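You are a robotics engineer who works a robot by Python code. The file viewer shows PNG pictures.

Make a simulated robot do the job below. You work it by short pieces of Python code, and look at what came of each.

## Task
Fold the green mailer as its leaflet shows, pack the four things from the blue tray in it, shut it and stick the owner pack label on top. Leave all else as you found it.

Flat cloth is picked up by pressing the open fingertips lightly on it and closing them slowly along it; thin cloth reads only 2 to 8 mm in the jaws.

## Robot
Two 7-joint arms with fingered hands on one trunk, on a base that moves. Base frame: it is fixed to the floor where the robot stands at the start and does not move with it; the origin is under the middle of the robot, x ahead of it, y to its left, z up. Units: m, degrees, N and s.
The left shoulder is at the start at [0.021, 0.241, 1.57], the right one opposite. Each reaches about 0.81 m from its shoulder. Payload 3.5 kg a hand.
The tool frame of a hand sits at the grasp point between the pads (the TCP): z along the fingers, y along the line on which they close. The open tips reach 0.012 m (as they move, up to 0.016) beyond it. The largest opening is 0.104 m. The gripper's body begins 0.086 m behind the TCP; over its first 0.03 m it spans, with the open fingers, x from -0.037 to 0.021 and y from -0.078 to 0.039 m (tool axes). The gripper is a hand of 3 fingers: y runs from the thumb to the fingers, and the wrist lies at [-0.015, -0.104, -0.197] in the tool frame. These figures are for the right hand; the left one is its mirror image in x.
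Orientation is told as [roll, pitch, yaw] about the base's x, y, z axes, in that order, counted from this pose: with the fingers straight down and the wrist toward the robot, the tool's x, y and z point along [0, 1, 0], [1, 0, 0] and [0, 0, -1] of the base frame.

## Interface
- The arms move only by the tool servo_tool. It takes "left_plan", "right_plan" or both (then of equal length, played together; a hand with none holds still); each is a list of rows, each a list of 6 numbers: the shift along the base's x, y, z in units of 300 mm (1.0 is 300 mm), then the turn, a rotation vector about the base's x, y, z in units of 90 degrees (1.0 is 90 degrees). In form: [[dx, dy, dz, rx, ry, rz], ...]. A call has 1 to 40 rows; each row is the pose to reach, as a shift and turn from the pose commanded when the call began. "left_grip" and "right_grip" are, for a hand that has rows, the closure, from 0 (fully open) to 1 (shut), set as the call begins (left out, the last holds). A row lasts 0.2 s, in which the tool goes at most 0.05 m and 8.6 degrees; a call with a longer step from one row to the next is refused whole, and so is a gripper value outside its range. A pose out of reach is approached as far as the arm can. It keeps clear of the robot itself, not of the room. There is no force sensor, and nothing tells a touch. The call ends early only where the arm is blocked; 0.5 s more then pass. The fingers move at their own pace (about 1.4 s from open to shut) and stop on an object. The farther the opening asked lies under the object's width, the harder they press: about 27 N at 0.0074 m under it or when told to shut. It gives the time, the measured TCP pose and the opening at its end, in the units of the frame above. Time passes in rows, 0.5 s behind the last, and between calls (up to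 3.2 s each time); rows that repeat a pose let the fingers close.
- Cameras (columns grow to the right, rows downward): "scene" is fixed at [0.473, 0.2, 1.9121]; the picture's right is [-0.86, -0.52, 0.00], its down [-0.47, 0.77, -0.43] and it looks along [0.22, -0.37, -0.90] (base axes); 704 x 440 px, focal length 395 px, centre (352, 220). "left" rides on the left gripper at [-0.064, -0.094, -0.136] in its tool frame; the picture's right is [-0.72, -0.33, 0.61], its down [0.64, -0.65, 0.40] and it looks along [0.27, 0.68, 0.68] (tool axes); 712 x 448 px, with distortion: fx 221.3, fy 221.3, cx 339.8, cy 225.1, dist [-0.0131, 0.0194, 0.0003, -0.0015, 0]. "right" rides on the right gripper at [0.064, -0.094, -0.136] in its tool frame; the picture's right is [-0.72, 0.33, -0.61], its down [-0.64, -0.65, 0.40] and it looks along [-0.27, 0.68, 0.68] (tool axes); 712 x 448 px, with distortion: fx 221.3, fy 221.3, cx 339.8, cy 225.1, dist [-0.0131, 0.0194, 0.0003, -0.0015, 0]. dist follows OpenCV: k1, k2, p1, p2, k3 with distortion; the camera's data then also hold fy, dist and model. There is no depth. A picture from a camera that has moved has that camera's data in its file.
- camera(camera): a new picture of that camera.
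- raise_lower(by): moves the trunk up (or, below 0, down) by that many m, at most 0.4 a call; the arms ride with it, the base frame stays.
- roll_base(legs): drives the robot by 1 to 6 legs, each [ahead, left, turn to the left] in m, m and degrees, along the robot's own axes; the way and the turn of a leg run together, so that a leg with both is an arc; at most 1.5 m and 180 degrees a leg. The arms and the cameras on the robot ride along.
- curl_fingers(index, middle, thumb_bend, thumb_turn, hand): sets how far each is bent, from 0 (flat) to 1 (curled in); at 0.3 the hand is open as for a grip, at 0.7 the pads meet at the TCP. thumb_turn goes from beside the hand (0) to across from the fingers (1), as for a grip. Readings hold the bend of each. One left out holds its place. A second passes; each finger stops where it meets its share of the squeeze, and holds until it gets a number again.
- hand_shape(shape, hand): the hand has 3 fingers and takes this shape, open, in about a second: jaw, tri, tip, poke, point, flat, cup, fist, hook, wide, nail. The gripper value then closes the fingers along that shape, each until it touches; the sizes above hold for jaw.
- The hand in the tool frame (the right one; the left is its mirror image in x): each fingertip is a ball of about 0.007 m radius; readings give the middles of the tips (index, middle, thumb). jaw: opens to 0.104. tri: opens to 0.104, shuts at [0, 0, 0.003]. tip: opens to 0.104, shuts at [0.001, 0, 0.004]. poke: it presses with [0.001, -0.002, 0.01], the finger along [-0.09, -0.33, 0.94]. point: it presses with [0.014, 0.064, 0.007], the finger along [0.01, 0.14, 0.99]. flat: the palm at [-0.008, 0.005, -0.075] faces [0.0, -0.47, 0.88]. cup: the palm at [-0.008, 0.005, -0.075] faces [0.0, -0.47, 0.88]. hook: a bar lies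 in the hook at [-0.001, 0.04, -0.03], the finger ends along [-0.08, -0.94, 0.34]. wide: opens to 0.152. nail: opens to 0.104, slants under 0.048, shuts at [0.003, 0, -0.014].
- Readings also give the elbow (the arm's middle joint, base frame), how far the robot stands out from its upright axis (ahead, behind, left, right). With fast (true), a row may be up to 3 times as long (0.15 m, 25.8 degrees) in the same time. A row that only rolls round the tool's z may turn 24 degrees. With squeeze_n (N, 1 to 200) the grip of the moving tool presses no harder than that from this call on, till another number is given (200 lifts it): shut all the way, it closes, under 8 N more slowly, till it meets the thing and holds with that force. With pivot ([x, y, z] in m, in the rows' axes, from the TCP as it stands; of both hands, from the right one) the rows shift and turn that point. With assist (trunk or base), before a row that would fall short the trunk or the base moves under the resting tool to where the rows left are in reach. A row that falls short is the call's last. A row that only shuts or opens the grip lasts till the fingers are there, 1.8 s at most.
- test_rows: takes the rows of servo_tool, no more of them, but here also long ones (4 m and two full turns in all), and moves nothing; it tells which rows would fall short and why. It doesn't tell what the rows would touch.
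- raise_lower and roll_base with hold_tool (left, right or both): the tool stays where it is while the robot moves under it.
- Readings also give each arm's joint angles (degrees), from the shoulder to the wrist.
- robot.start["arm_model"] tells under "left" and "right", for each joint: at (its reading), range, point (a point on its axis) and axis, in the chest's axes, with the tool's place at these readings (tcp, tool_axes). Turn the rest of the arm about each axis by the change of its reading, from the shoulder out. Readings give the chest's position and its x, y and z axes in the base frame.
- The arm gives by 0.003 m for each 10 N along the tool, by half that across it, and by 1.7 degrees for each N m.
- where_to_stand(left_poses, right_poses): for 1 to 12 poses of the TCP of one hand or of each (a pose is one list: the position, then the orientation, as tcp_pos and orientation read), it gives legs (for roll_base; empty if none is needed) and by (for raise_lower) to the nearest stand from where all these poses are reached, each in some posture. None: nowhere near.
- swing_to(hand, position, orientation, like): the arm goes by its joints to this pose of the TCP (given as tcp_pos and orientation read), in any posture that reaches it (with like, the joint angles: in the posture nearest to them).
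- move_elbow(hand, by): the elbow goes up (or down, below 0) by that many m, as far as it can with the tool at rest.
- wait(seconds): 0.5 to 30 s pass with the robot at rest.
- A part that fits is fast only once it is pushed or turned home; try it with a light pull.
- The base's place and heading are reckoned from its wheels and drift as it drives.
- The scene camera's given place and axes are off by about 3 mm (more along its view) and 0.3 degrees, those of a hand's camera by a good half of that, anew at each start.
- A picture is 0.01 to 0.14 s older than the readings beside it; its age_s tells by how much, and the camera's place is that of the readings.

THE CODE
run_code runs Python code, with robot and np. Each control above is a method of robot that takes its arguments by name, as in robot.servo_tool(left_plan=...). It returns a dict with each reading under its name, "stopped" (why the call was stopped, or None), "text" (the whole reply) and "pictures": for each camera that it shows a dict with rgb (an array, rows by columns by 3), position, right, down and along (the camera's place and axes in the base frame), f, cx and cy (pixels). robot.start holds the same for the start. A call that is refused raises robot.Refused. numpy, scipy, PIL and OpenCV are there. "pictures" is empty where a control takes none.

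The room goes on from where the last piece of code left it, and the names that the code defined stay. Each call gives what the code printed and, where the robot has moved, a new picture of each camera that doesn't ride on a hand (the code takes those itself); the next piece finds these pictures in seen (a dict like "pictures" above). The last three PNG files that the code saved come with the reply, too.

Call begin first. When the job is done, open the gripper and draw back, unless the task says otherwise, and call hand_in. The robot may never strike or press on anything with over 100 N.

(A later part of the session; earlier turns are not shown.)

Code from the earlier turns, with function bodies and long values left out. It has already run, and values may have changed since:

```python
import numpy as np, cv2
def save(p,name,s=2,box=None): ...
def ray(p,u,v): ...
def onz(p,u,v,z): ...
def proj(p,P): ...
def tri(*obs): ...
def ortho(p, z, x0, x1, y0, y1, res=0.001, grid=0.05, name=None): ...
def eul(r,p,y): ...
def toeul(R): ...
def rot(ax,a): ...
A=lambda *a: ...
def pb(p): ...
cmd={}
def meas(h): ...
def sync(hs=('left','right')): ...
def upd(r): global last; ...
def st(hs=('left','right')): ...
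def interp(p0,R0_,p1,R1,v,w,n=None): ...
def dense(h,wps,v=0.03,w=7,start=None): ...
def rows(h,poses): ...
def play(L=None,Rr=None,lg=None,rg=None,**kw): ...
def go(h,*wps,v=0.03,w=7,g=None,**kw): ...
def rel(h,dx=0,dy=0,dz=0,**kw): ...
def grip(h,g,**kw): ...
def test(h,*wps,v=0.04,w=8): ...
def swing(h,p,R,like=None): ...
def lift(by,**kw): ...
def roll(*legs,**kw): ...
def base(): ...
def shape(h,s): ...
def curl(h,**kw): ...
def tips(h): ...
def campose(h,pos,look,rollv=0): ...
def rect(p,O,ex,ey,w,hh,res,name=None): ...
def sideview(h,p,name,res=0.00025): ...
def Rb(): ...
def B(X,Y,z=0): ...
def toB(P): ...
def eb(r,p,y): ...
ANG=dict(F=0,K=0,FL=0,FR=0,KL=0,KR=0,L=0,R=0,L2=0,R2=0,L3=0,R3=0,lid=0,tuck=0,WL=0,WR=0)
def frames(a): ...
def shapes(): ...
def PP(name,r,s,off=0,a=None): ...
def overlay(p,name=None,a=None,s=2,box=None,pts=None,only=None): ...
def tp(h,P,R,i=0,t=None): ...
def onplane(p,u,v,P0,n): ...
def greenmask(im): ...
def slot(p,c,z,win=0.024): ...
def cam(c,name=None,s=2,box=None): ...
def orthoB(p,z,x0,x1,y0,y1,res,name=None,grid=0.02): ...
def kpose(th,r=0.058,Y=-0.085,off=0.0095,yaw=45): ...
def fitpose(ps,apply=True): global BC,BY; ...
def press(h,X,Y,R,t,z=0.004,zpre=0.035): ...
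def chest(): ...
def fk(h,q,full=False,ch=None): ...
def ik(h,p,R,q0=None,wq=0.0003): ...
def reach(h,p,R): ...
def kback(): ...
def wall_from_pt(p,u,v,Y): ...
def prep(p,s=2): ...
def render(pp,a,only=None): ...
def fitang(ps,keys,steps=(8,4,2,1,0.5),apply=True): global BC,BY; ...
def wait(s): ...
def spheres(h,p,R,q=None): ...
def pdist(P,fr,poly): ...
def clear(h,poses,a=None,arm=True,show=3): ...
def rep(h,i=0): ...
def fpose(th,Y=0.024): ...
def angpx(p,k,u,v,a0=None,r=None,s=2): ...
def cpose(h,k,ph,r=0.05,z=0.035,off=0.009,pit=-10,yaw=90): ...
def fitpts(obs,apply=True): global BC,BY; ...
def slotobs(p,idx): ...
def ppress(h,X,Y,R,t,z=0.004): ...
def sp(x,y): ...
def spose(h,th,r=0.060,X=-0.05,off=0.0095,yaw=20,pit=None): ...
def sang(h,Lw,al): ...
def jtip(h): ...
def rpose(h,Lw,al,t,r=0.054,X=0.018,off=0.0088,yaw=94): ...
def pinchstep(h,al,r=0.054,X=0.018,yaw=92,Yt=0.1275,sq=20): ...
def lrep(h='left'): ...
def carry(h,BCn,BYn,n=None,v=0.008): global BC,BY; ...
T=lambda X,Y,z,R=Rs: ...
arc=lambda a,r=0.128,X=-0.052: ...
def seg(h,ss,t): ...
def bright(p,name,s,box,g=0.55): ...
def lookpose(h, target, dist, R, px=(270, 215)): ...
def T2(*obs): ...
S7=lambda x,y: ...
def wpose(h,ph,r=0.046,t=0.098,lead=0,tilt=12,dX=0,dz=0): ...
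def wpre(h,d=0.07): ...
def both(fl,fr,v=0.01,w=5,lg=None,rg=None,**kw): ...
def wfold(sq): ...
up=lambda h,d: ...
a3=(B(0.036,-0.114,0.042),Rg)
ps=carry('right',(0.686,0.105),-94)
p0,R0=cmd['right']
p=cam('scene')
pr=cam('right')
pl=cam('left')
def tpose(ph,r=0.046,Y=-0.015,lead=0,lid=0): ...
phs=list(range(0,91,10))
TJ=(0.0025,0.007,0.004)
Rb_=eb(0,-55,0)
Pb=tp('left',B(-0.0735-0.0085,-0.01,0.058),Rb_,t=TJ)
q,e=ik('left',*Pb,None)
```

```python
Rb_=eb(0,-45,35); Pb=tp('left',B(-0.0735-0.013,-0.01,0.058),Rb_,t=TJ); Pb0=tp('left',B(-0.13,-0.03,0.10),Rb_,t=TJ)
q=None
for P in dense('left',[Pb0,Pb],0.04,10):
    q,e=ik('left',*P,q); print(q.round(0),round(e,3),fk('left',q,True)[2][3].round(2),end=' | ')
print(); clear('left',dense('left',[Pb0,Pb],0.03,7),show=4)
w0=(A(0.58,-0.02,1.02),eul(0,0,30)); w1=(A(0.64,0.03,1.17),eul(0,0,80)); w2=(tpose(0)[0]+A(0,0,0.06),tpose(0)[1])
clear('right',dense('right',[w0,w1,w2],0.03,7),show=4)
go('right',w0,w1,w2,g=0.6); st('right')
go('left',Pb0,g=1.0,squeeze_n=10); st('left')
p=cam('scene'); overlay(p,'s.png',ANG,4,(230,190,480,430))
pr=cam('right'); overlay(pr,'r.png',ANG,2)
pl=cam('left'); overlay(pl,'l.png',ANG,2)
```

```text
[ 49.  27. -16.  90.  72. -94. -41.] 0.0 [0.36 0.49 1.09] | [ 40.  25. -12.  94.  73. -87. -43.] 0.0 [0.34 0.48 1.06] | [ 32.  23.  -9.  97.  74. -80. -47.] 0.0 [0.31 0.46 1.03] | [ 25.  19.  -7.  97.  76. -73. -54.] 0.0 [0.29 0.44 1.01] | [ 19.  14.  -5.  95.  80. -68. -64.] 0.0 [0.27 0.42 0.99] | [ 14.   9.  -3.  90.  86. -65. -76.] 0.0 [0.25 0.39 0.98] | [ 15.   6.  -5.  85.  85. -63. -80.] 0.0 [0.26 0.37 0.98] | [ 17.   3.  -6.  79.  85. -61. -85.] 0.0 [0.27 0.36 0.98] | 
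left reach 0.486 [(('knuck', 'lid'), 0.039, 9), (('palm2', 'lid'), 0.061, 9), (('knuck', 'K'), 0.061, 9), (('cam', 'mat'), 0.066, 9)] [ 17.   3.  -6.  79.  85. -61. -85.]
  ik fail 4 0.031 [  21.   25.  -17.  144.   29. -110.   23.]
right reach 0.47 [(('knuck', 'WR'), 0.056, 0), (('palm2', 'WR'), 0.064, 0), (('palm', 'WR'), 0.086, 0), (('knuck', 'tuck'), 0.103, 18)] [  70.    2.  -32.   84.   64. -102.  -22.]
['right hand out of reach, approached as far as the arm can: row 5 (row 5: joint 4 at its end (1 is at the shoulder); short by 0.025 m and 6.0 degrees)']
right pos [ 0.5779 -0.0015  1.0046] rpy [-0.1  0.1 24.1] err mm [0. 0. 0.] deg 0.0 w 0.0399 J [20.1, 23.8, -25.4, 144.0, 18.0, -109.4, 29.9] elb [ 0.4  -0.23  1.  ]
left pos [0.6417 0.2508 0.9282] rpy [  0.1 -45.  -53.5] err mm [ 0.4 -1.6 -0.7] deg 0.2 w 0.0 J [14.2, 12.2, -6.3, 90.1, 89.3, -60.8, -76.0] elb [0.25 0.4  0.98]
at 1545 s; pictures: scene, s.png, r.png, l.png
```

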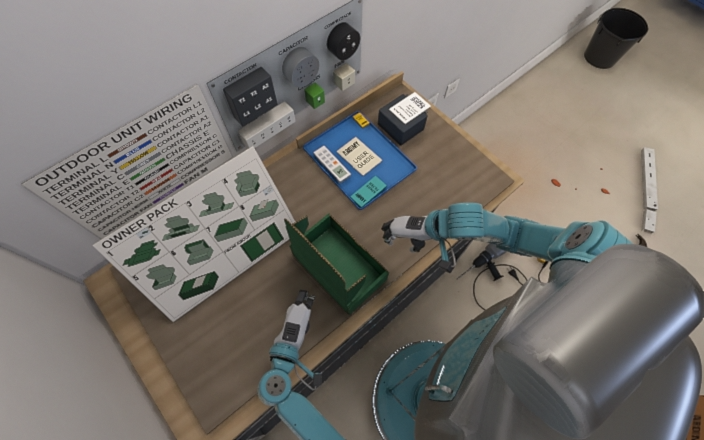

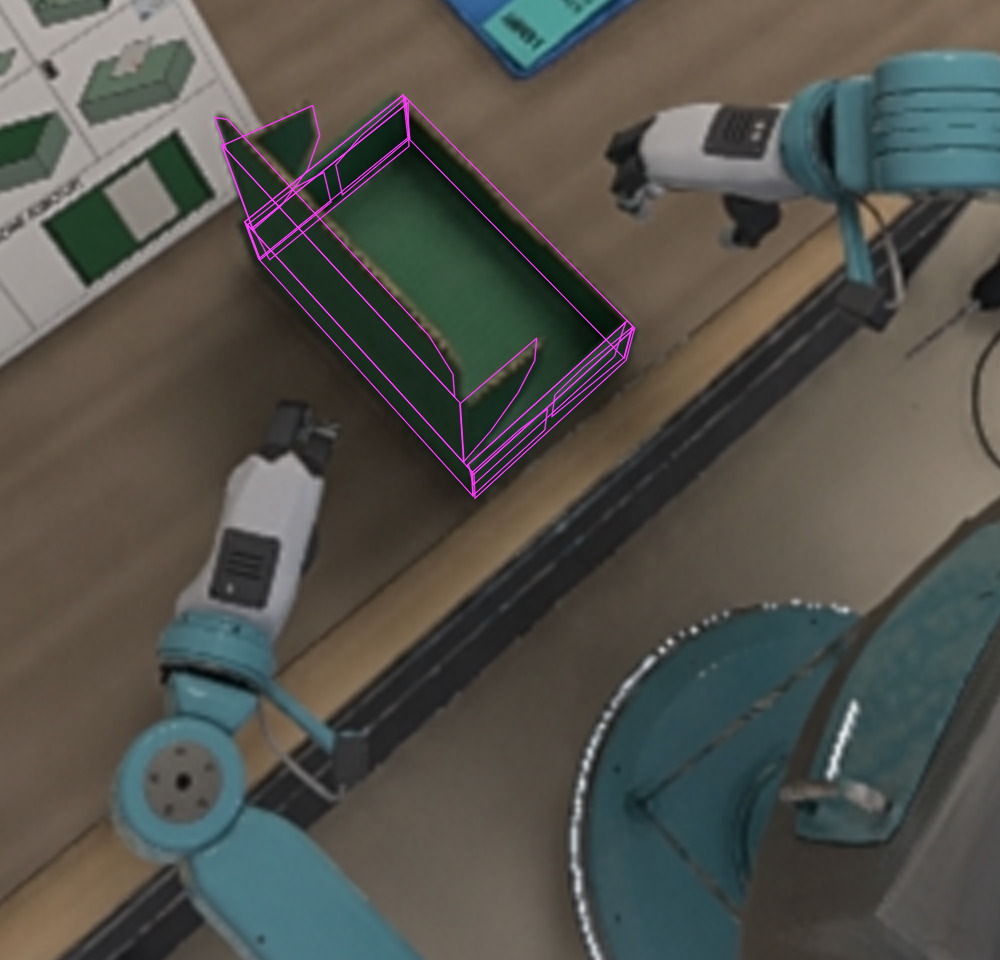

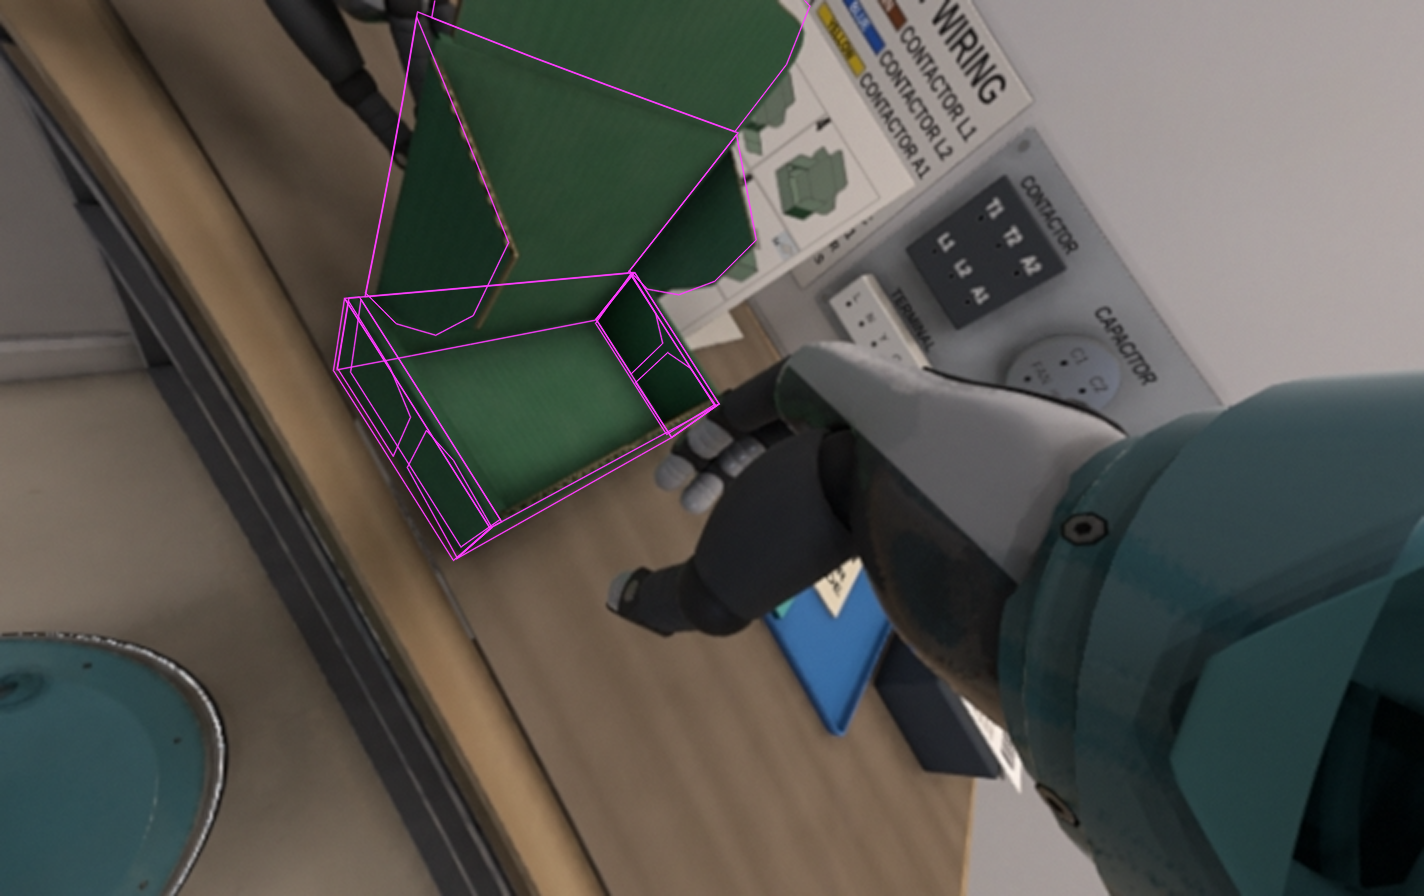

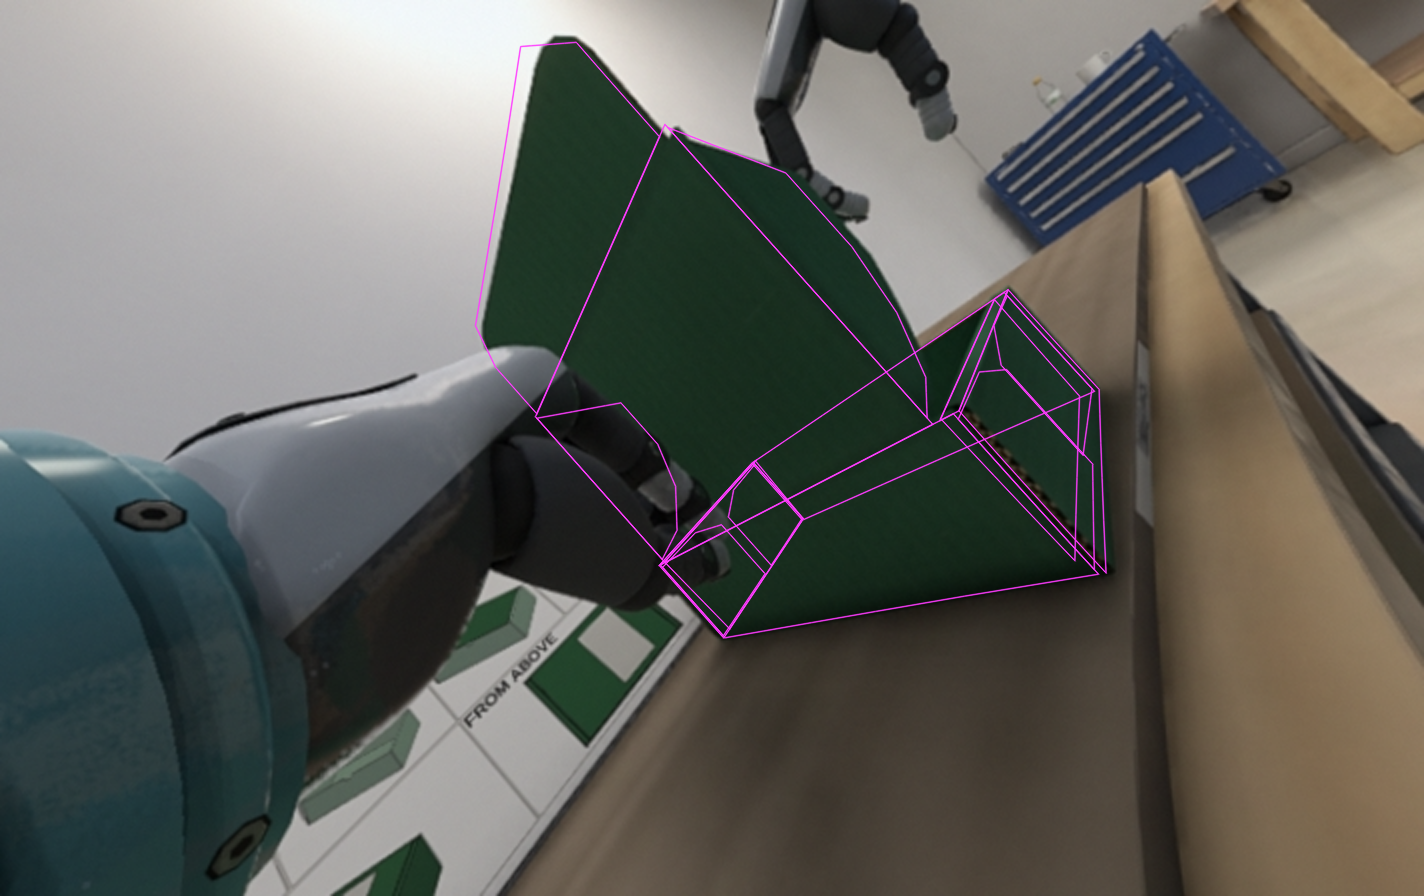

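```python
w0=(A(0.66,-0.02,1.03),eul(0,0,50)); w1=(A(0.68,0.05,1.17),eul(0,0,85))
clear('right',dense('right',[w0,w1,w2],0.03,7),show=4)
go('right',w0,w1,w2,g=0.6); st('right')
Pb=tp('left',B(-0.0735-0.0115,-0.015,0.058),Rb_,t=TJ)
go('left',Pb,v=0.008); lrep('left')
pr=cam('right'); overlay(pr,'r.png',ANG,2)
pl=cam('left'); overlay(pl,'l.png',ANG,2)
```

```text
right reach 0.47 [(('knuck', 'tuck'), 0.103, 14), (('palm2', 'tuck'), 0.112, 14), (('knuck', 'WR'), 0.129, 0), (('palm', 'tuck'), 0.136, 14)] [  70.    2.  -31.   84.   63. -103.  -22.]
right pos [0.6665 0.191  1.1544] rpy [-0.1  0.3 91.1] err mm [2.3 1.  0.9] deg 0.4 w 0.0399 J [77.1, 9.8, -45.3, 83.1, 75.6, -91.7, -17.9] elb [ 0.58 -0.12  1.2 ]
[[-0.0815, -0.0248, 0.0535], [-0.0937, -0.0119, 0.0528], [-0.0915, -0.023, 0.05]] [ 0.5 -1.3 -1.3] 0.0
at 1551 s; pictures: scene, r.png, l.png
```

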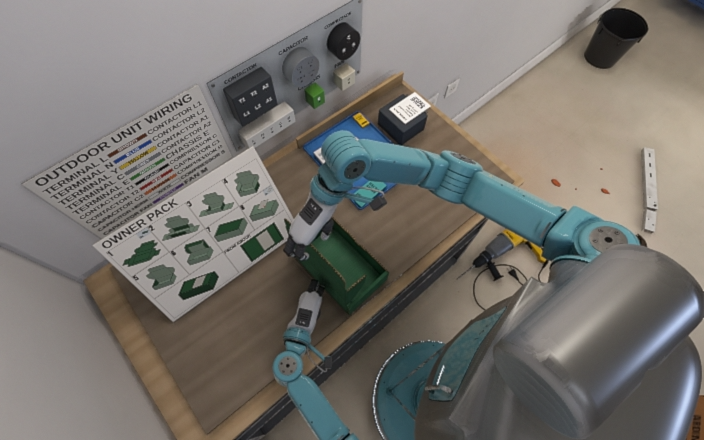

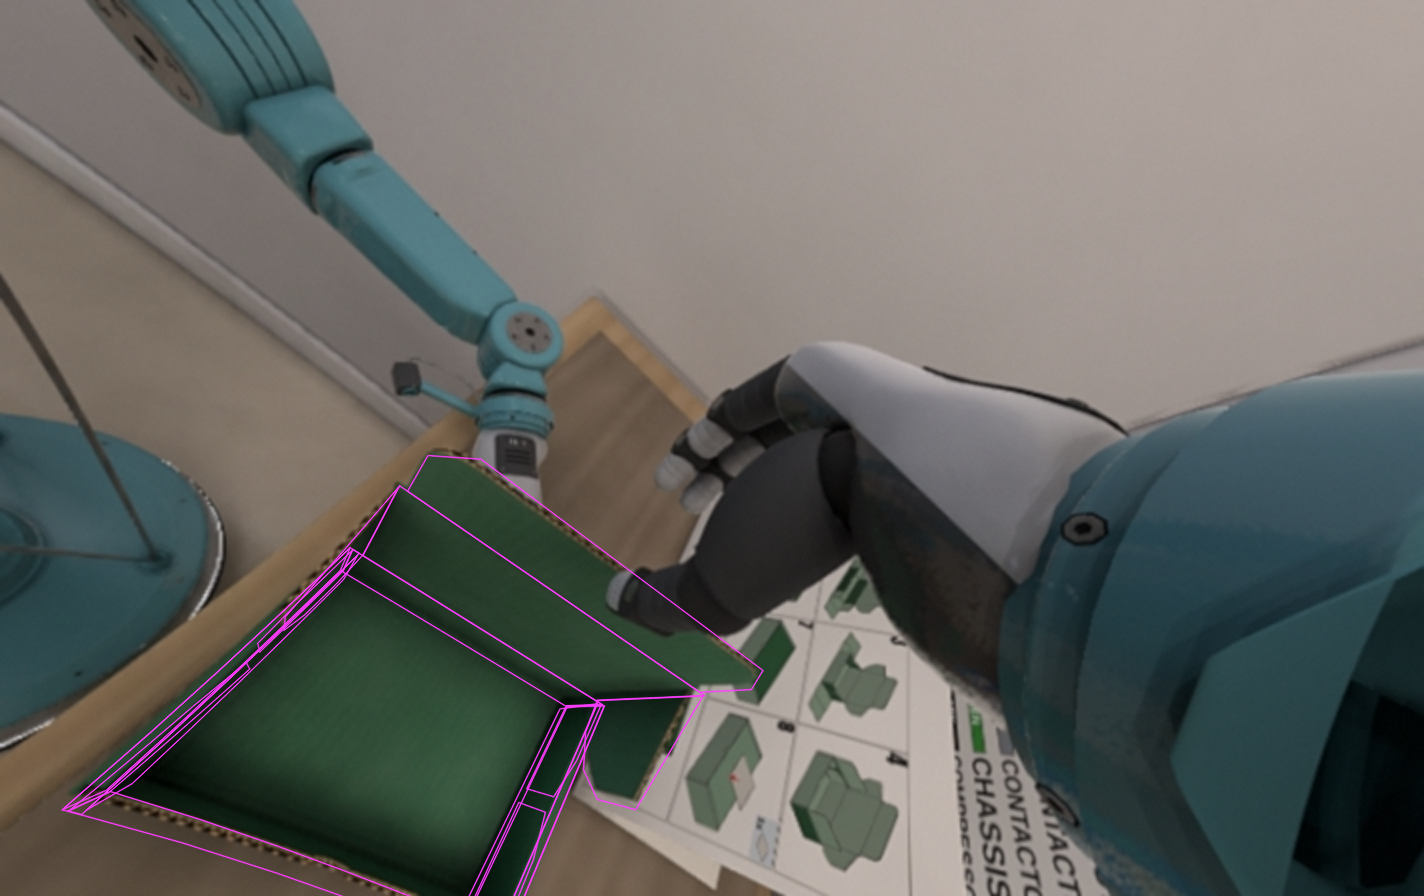

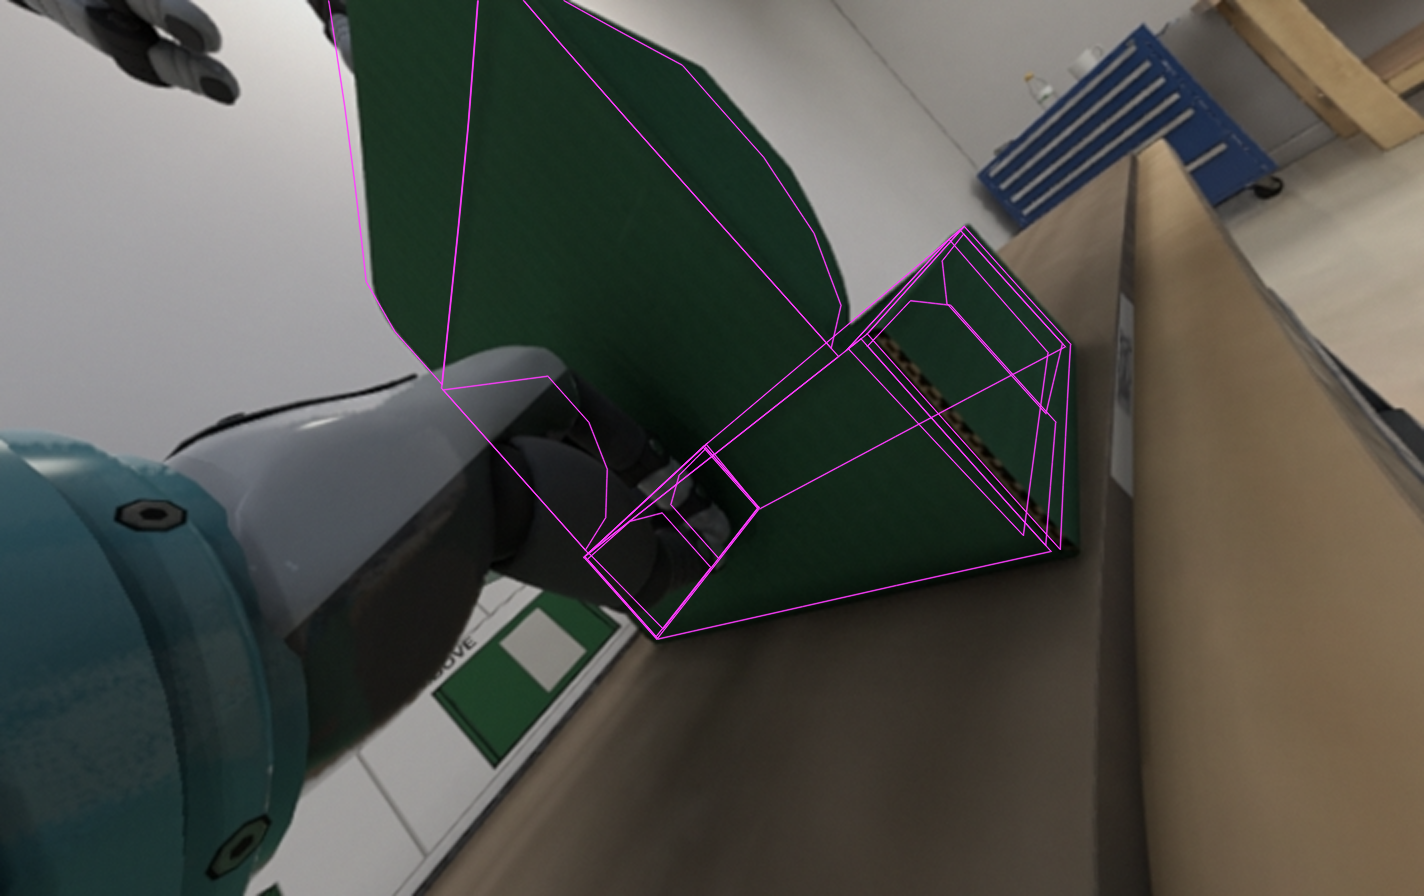

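```python
go('right',tpose(0),v=0.01); grip('right',1.0,squeeze_n=22); wait(1); lrep('right')
sq=[(1,4,0.3),(2,8,0.6),(4,10,1),(7,10,1),(10,10,1),(14,10,1),(18,10,1),(22,10,1),(26,9,1),(30,8,1)]
play(Rr=[tpose(ph,lead=ld,lid=li) for ph,ld,li in sq]); lrep('right'); lrep('left')
ANG.update(tuck=30)
pr=cam('right'); overlay(pr,'r.png',ANG,2)
pl=cam('left'); overlay(pl,'l.png',ANG,2)
```

```text
[[-0.078, -0.0229, 0.259], [-0.078, -0.0047, 0.2584], [-0.0648, -0.0156, 0.259]] [-0.5 -0.1 -0.3] 0.0
[[-0.0516, -0.0229, 0.26], [-0.0524, -0.0046, 0.2594], [-0.0419, -0.0164, 0.2522]] [ 0.9 -0.4  2.7] 0.0
[[-0.0817, -0.0253, 0.0535], [-0.0939, -0.0125, 0.0528], [-0.0917, -0.0235, 0.05]] [ 0.3 -1.9 -1.3] 0.0
at 1558 s; pictures: scene, r.png, l.png
```

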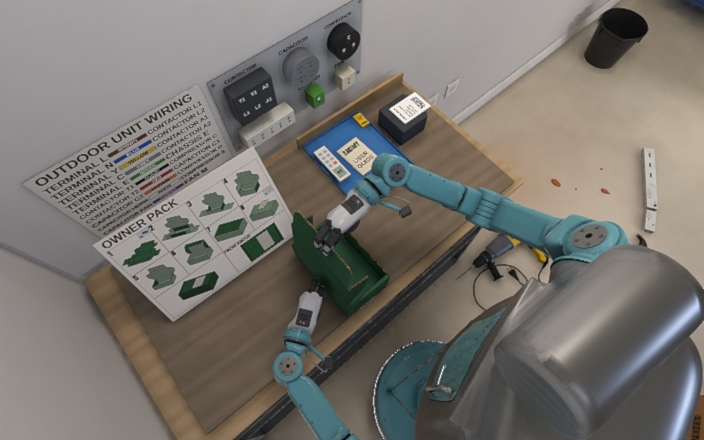

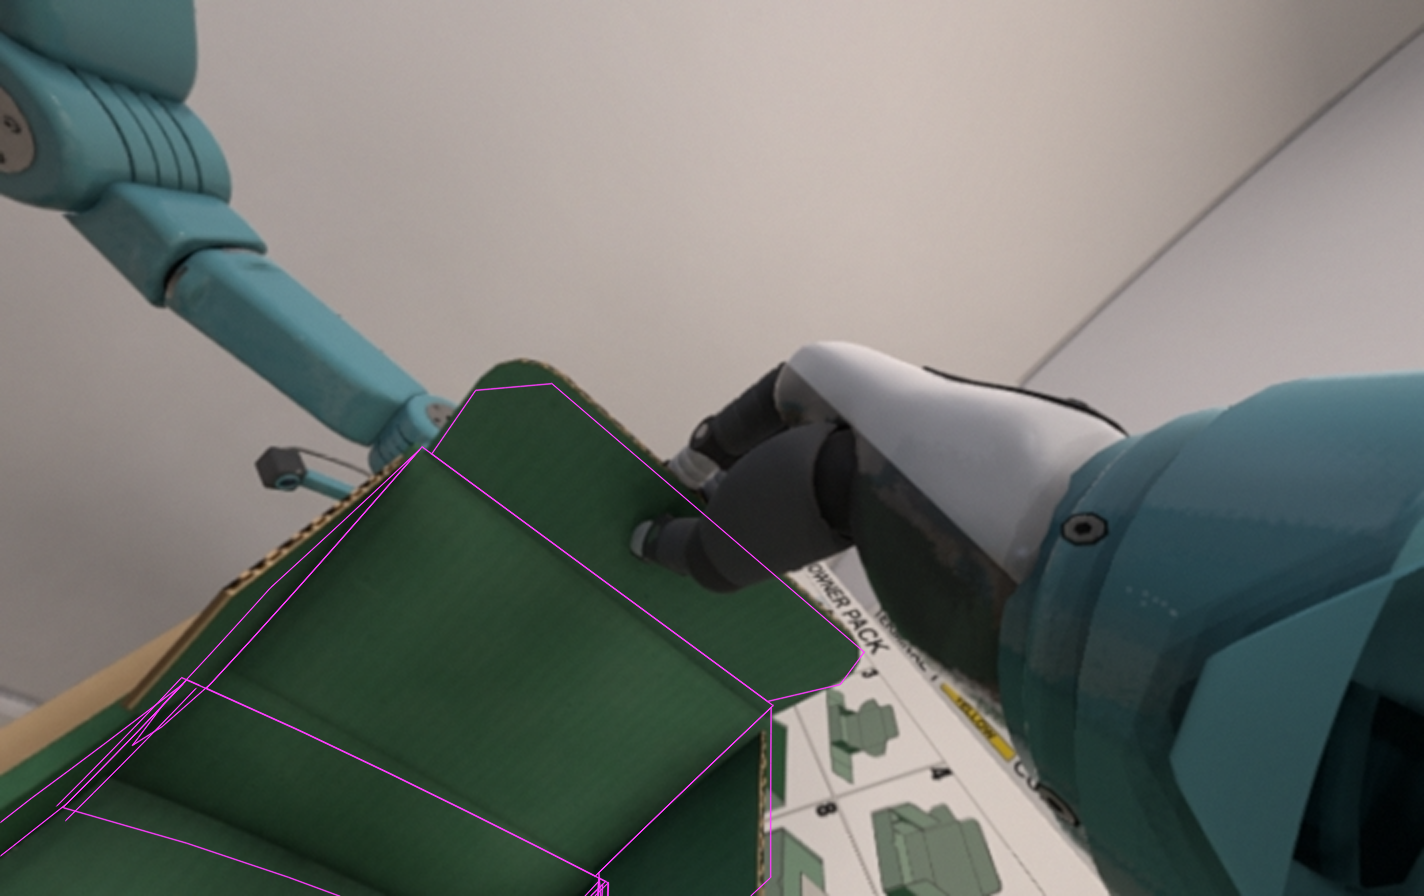

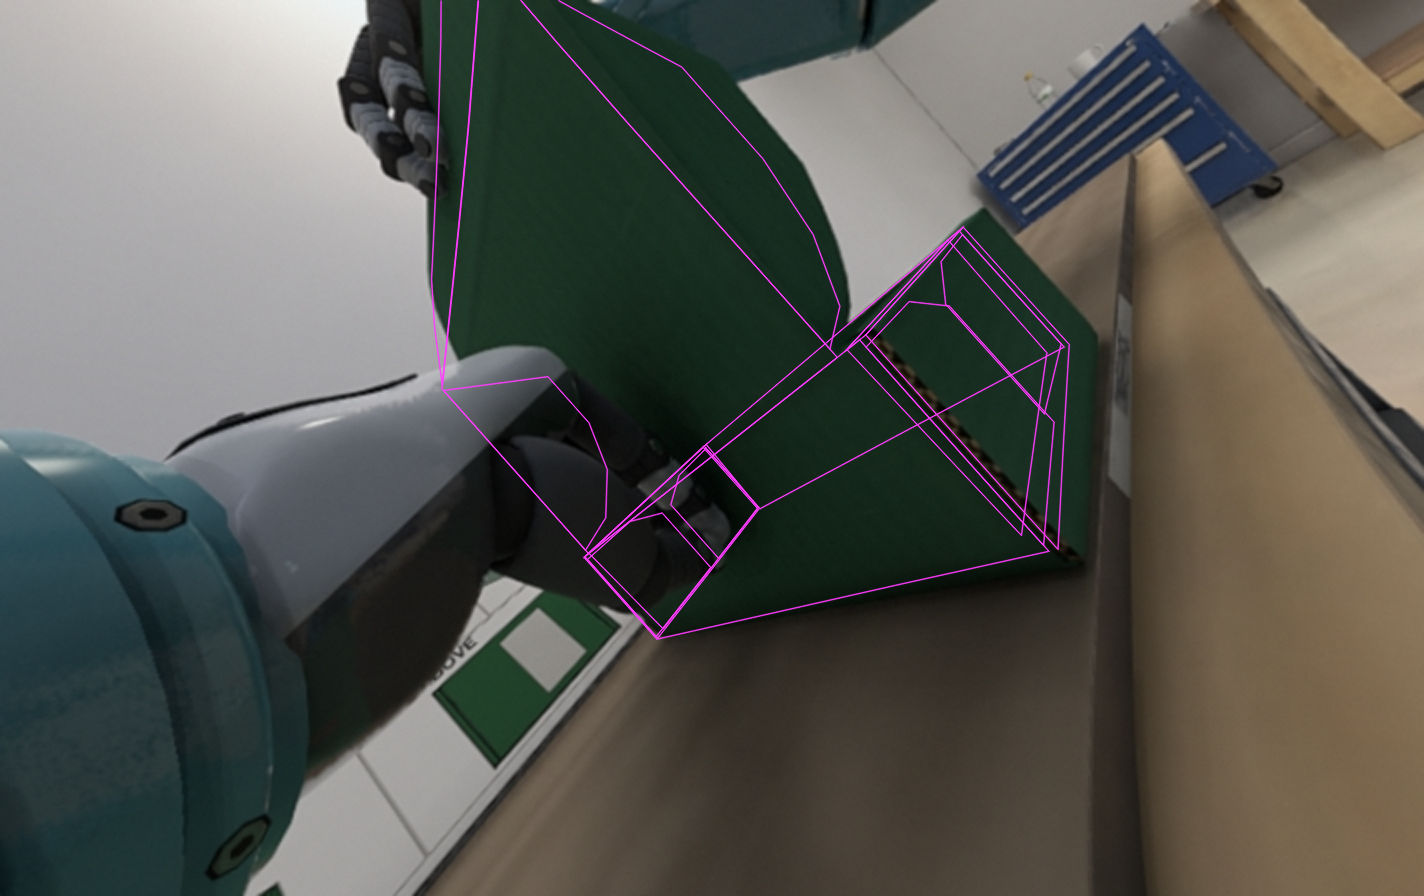

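```python
sq=[(ph,6,0.5) for ph in range(34,63,4)]
play(Rr=[tpose(ph,lead=ld,lid=li) for ph,ld,li in sq]); lrep('right'); lrep('left')
ANG.update(tuck=62)
p=cam('scene'); overlay(p,'s.png',ANG,4,(230,190,480,430))
pr=cam('right'); overlay(pr,'r.png',ANG,2)
pl=cam('left'); overlay(pl,'l.png',ANG,2)
```

```text
[[-0.0373, -0.0215, 0.2465], [-0.0356, -0.0041, 0.247], [-0.0294, -0.0166, 0.235]] [ 0.7 -0.8  3.7] 0.0
[[-0.0823, -0.0246, 0.0531], [-0.0945, -0.0117, 0.0524], [-0.0923, -0.0228, 0.0496]] [-0.3 -1.2 -1.7] 0.0
at 1560 s; pictures: scene, s.png, r.png, l.png
```

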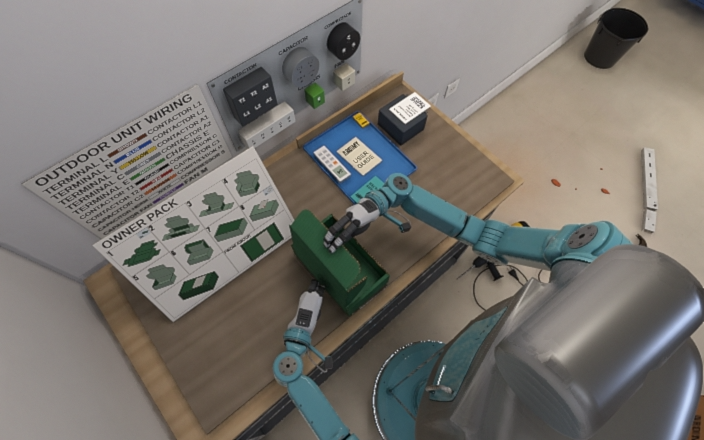

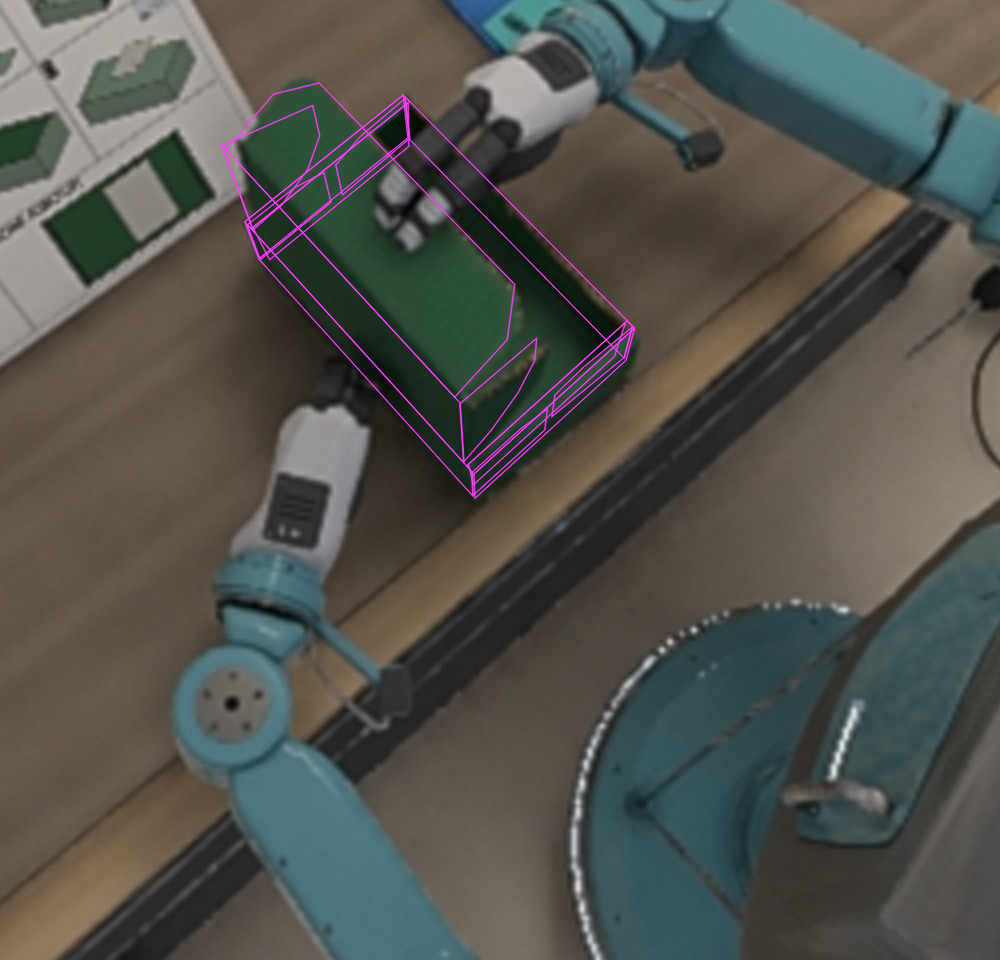

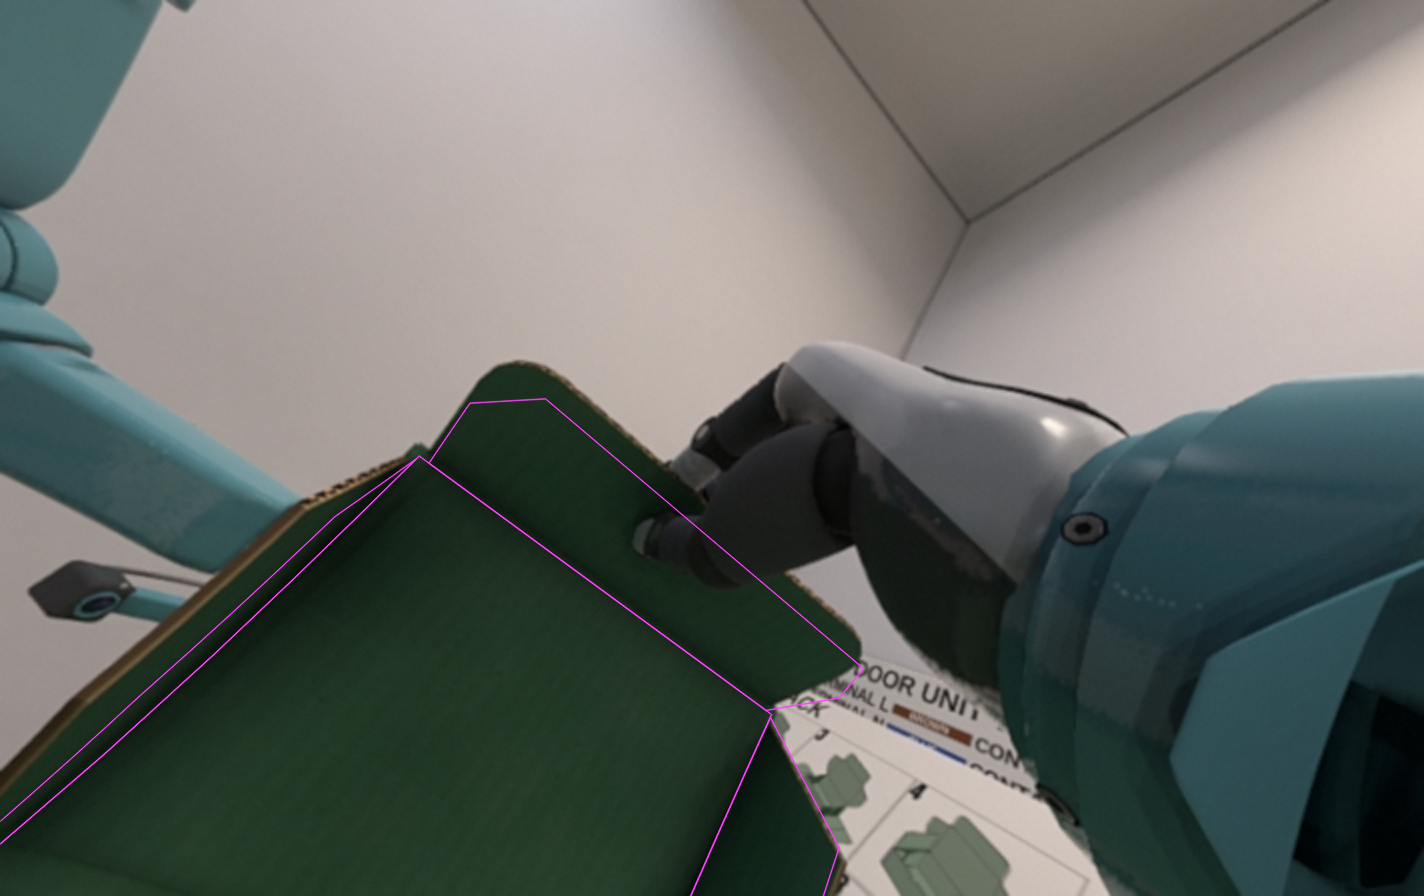

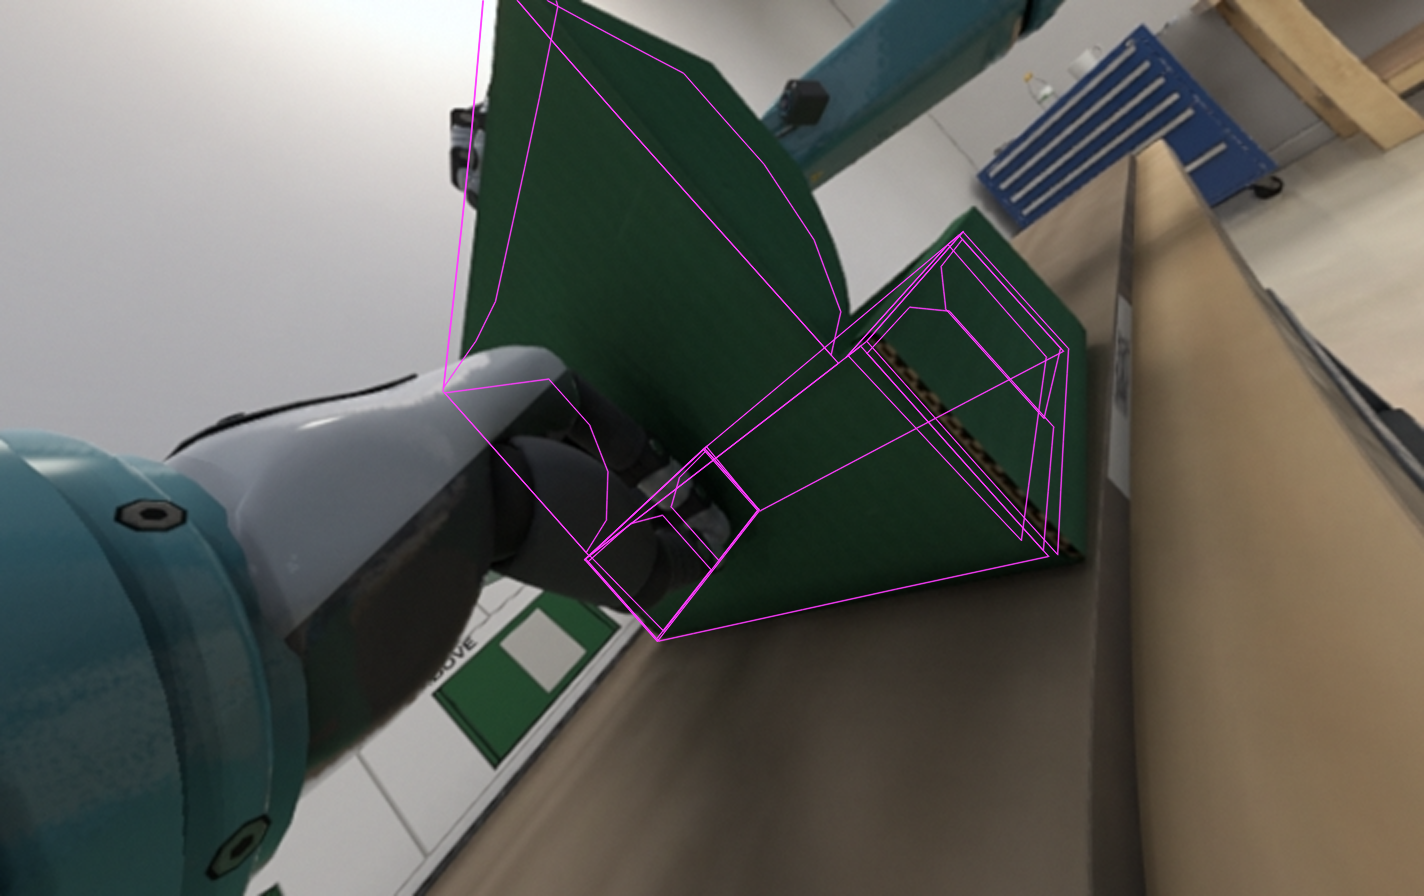

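```python
sq=[(ph,max(0,6-(ph-62)*0.25),0.3) for ph in range(66,95,4)]
clear('right',[tpose(ph,lead=ld,lid=li) for ph,ld,li in sq],a=[dict(tuck=s[0]) for s in sq],show=3)
play(Rr=[tpose(ph,lead=ld,lid=li) for ph,ld,li in sq]); lrep('right'); lrep('left'); st('right')
ANG.update(tuck=90)
wait(30); wait(30)
p=cam('scene'); overlay(p,'s.png',ANG,4,(230,190,480,430))
pr=cam('right'); overlay(pr,'r.png',ANG,2)
pl=cam('left'); overlay(pl,'l.png',ANG,2)
```

```text
right reach 0.539 [(('cam', 'F'), 0.027, 7), (('cam', 'R2'), 0.036, 7), (('cam', 'R3'), 0.037, 7)] [  28.    0.   -4.   56.  135.  -87. -107.]
[[-0.0303, -0.0196, 0.2217], [-0.0302, -0.0062, 0.2216], [-0.0291, -0.0143, 0.2095]] [-1.1  0.6  2. ] 0.0
[[-0.0823, -0.0244, 0.0531], [-0.0944, -0.0116, 0.0524], [-0.0922, -0.0227, 0.0496]] [-0.2 -1.  -1.7] 0.0
right pos [0.6659 0.1445 1.046 ] rpy [-177.7  -85.5  -91.1] err mm [0.6 1.1 2. ] deg 0.3 w 0.0 J [28.6, 1.0, -6.6, 55.8, 137.2, -85.7, -108.3] elb [ 0.43 -0.12  1.  ]
at 1622 s; pictures: scene, s.png, r.png, l.png
```

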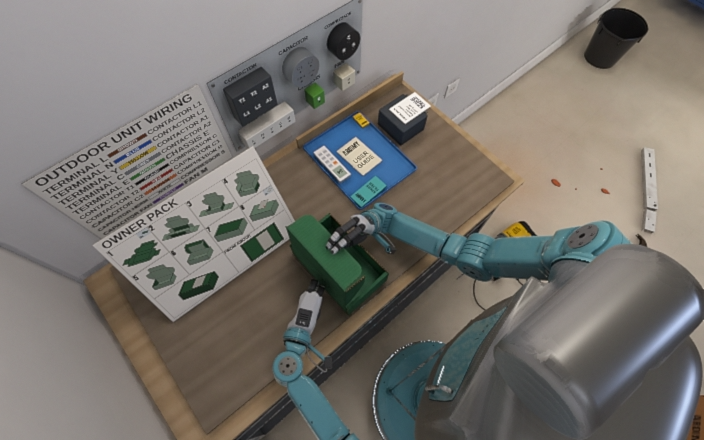

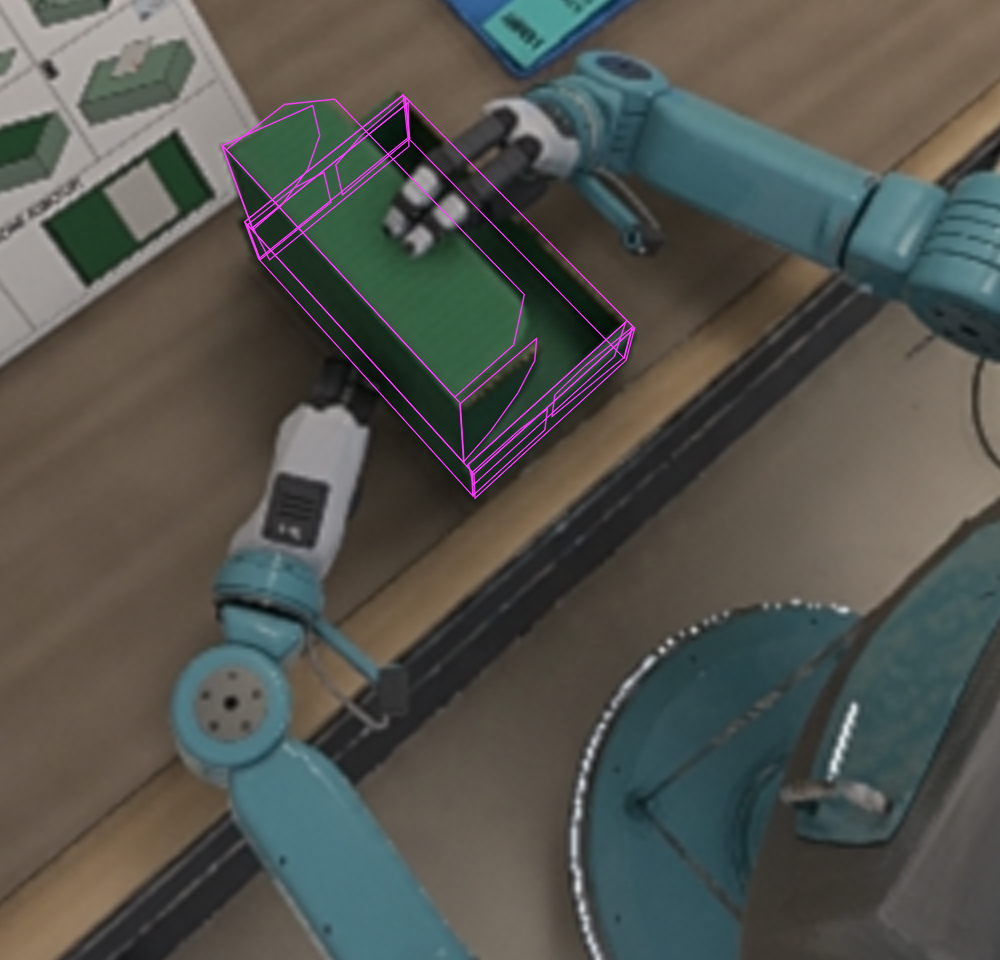

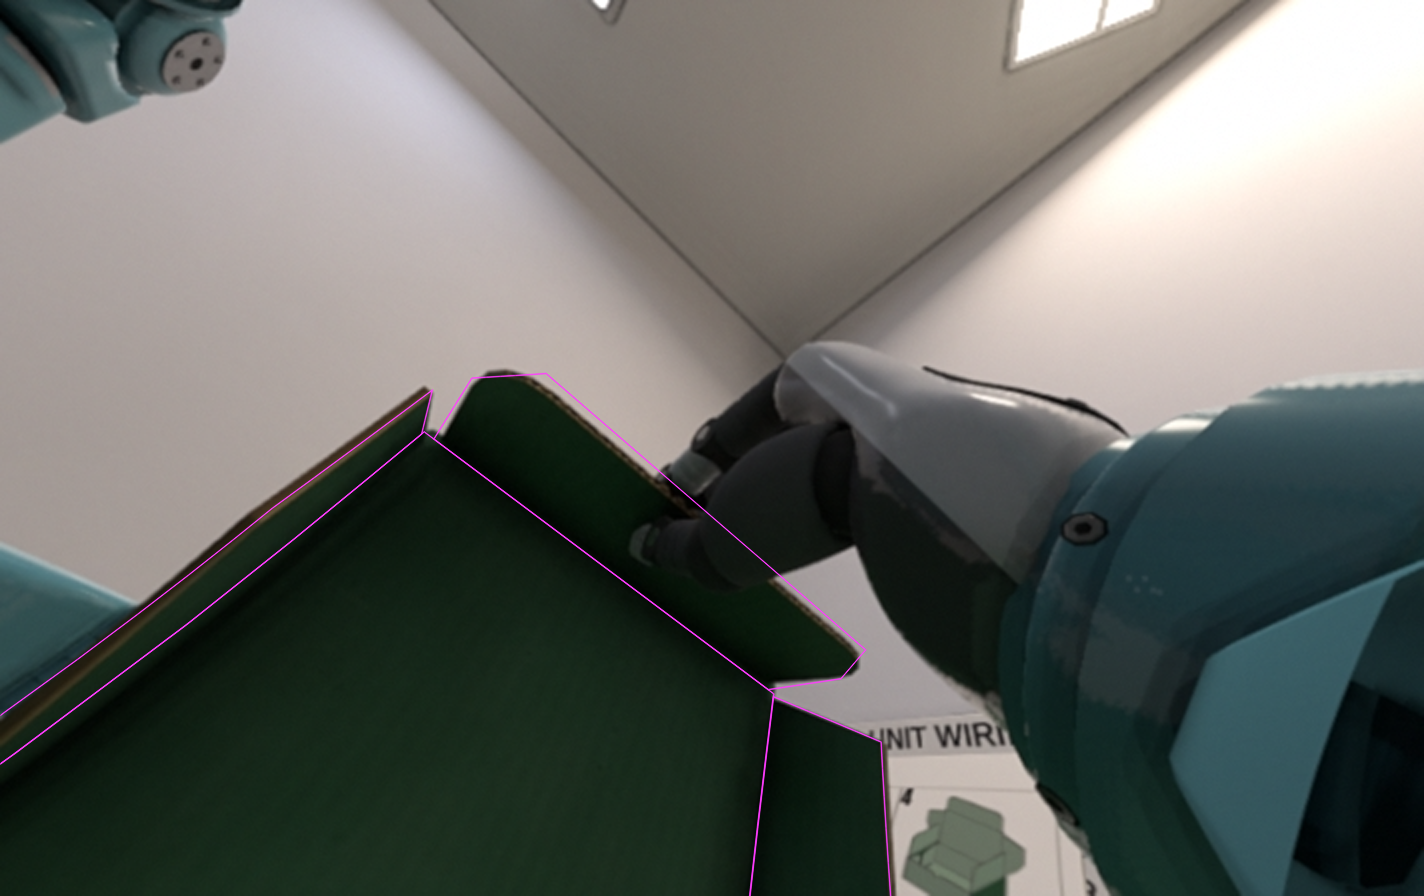

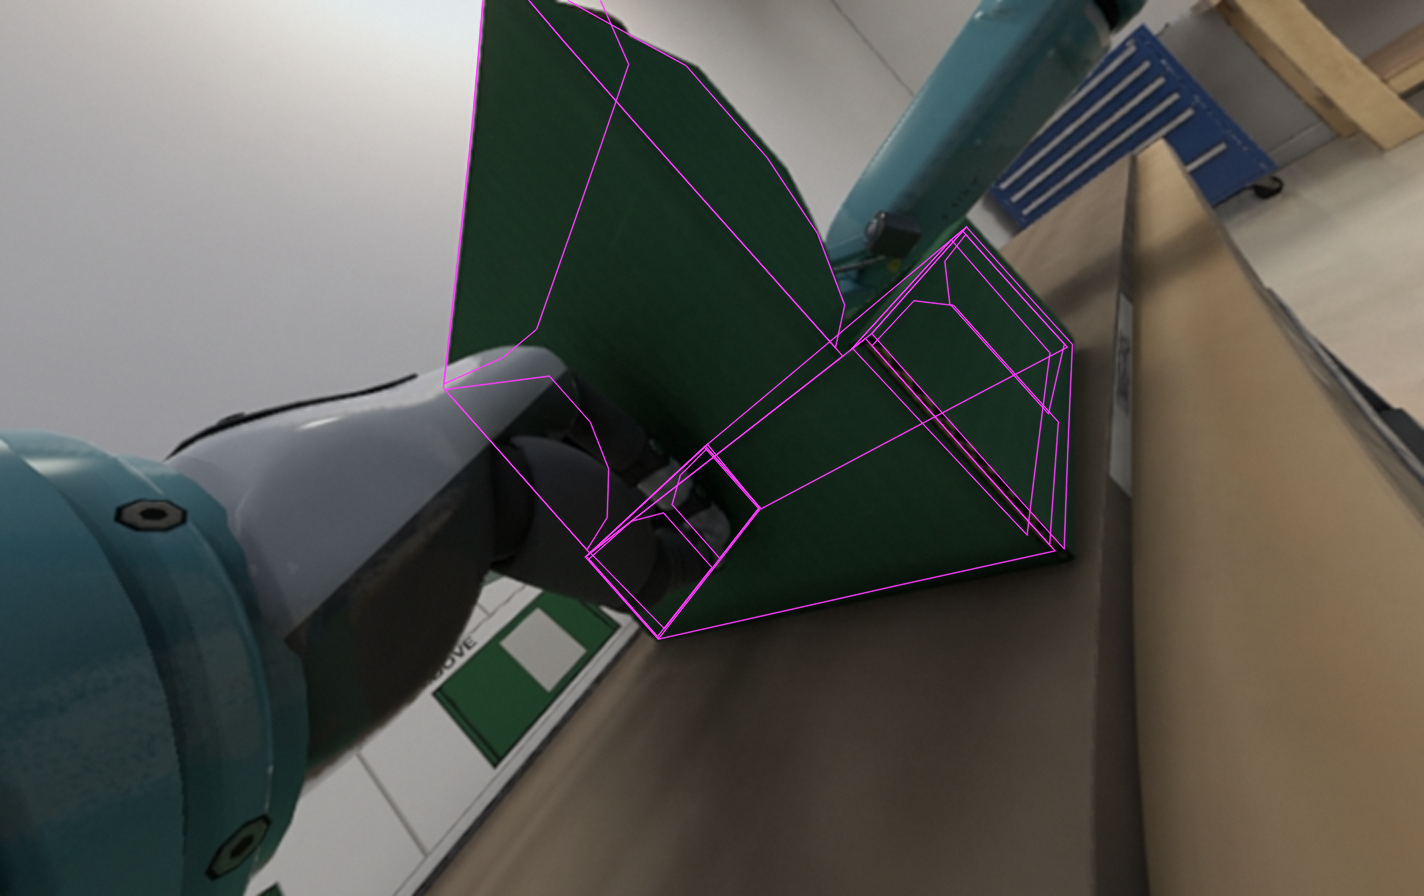

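```python
play(Rr=[tpose(ph) for ph in (90,86,82,78,74)]); lrep('right')
grip('right',0.6); wait(1)
go('right',up('right',0.06),v=0.012); st('right')
go('left',Pb0,v=0.015)
ANG.update(tuck=73)
p=cam('scene'); overlay(p,'s.png',ANG,4,(230,190,480,430))
pr=cam('right'); overlay(pr,'r.png',ANG,2)
pl=cam('left'); overlay(pl,'l.png',ANG,2)
```

```text
[[-0.0343, -0.0193, 0.2322], [-0.0333, -0.0017, 0.2331], [-0.0311, -0.0126, 0.2215]] [-1.8  2.2  0.1] 0.0
right pos [0.6678 0.0888 1.0761] rpy [  0.4 -73.9  91.1] err mm [ 1.2  0.7 -0.6] deg 0.2 w 0.0386 J [24.1, 17.7, -9.1, 83.8, 128.6, -70.3, -85.7] elb [ 0.42 -0.21  1.01]
at 1629 s; pictures: scene, s.png, r.png, l.png
```

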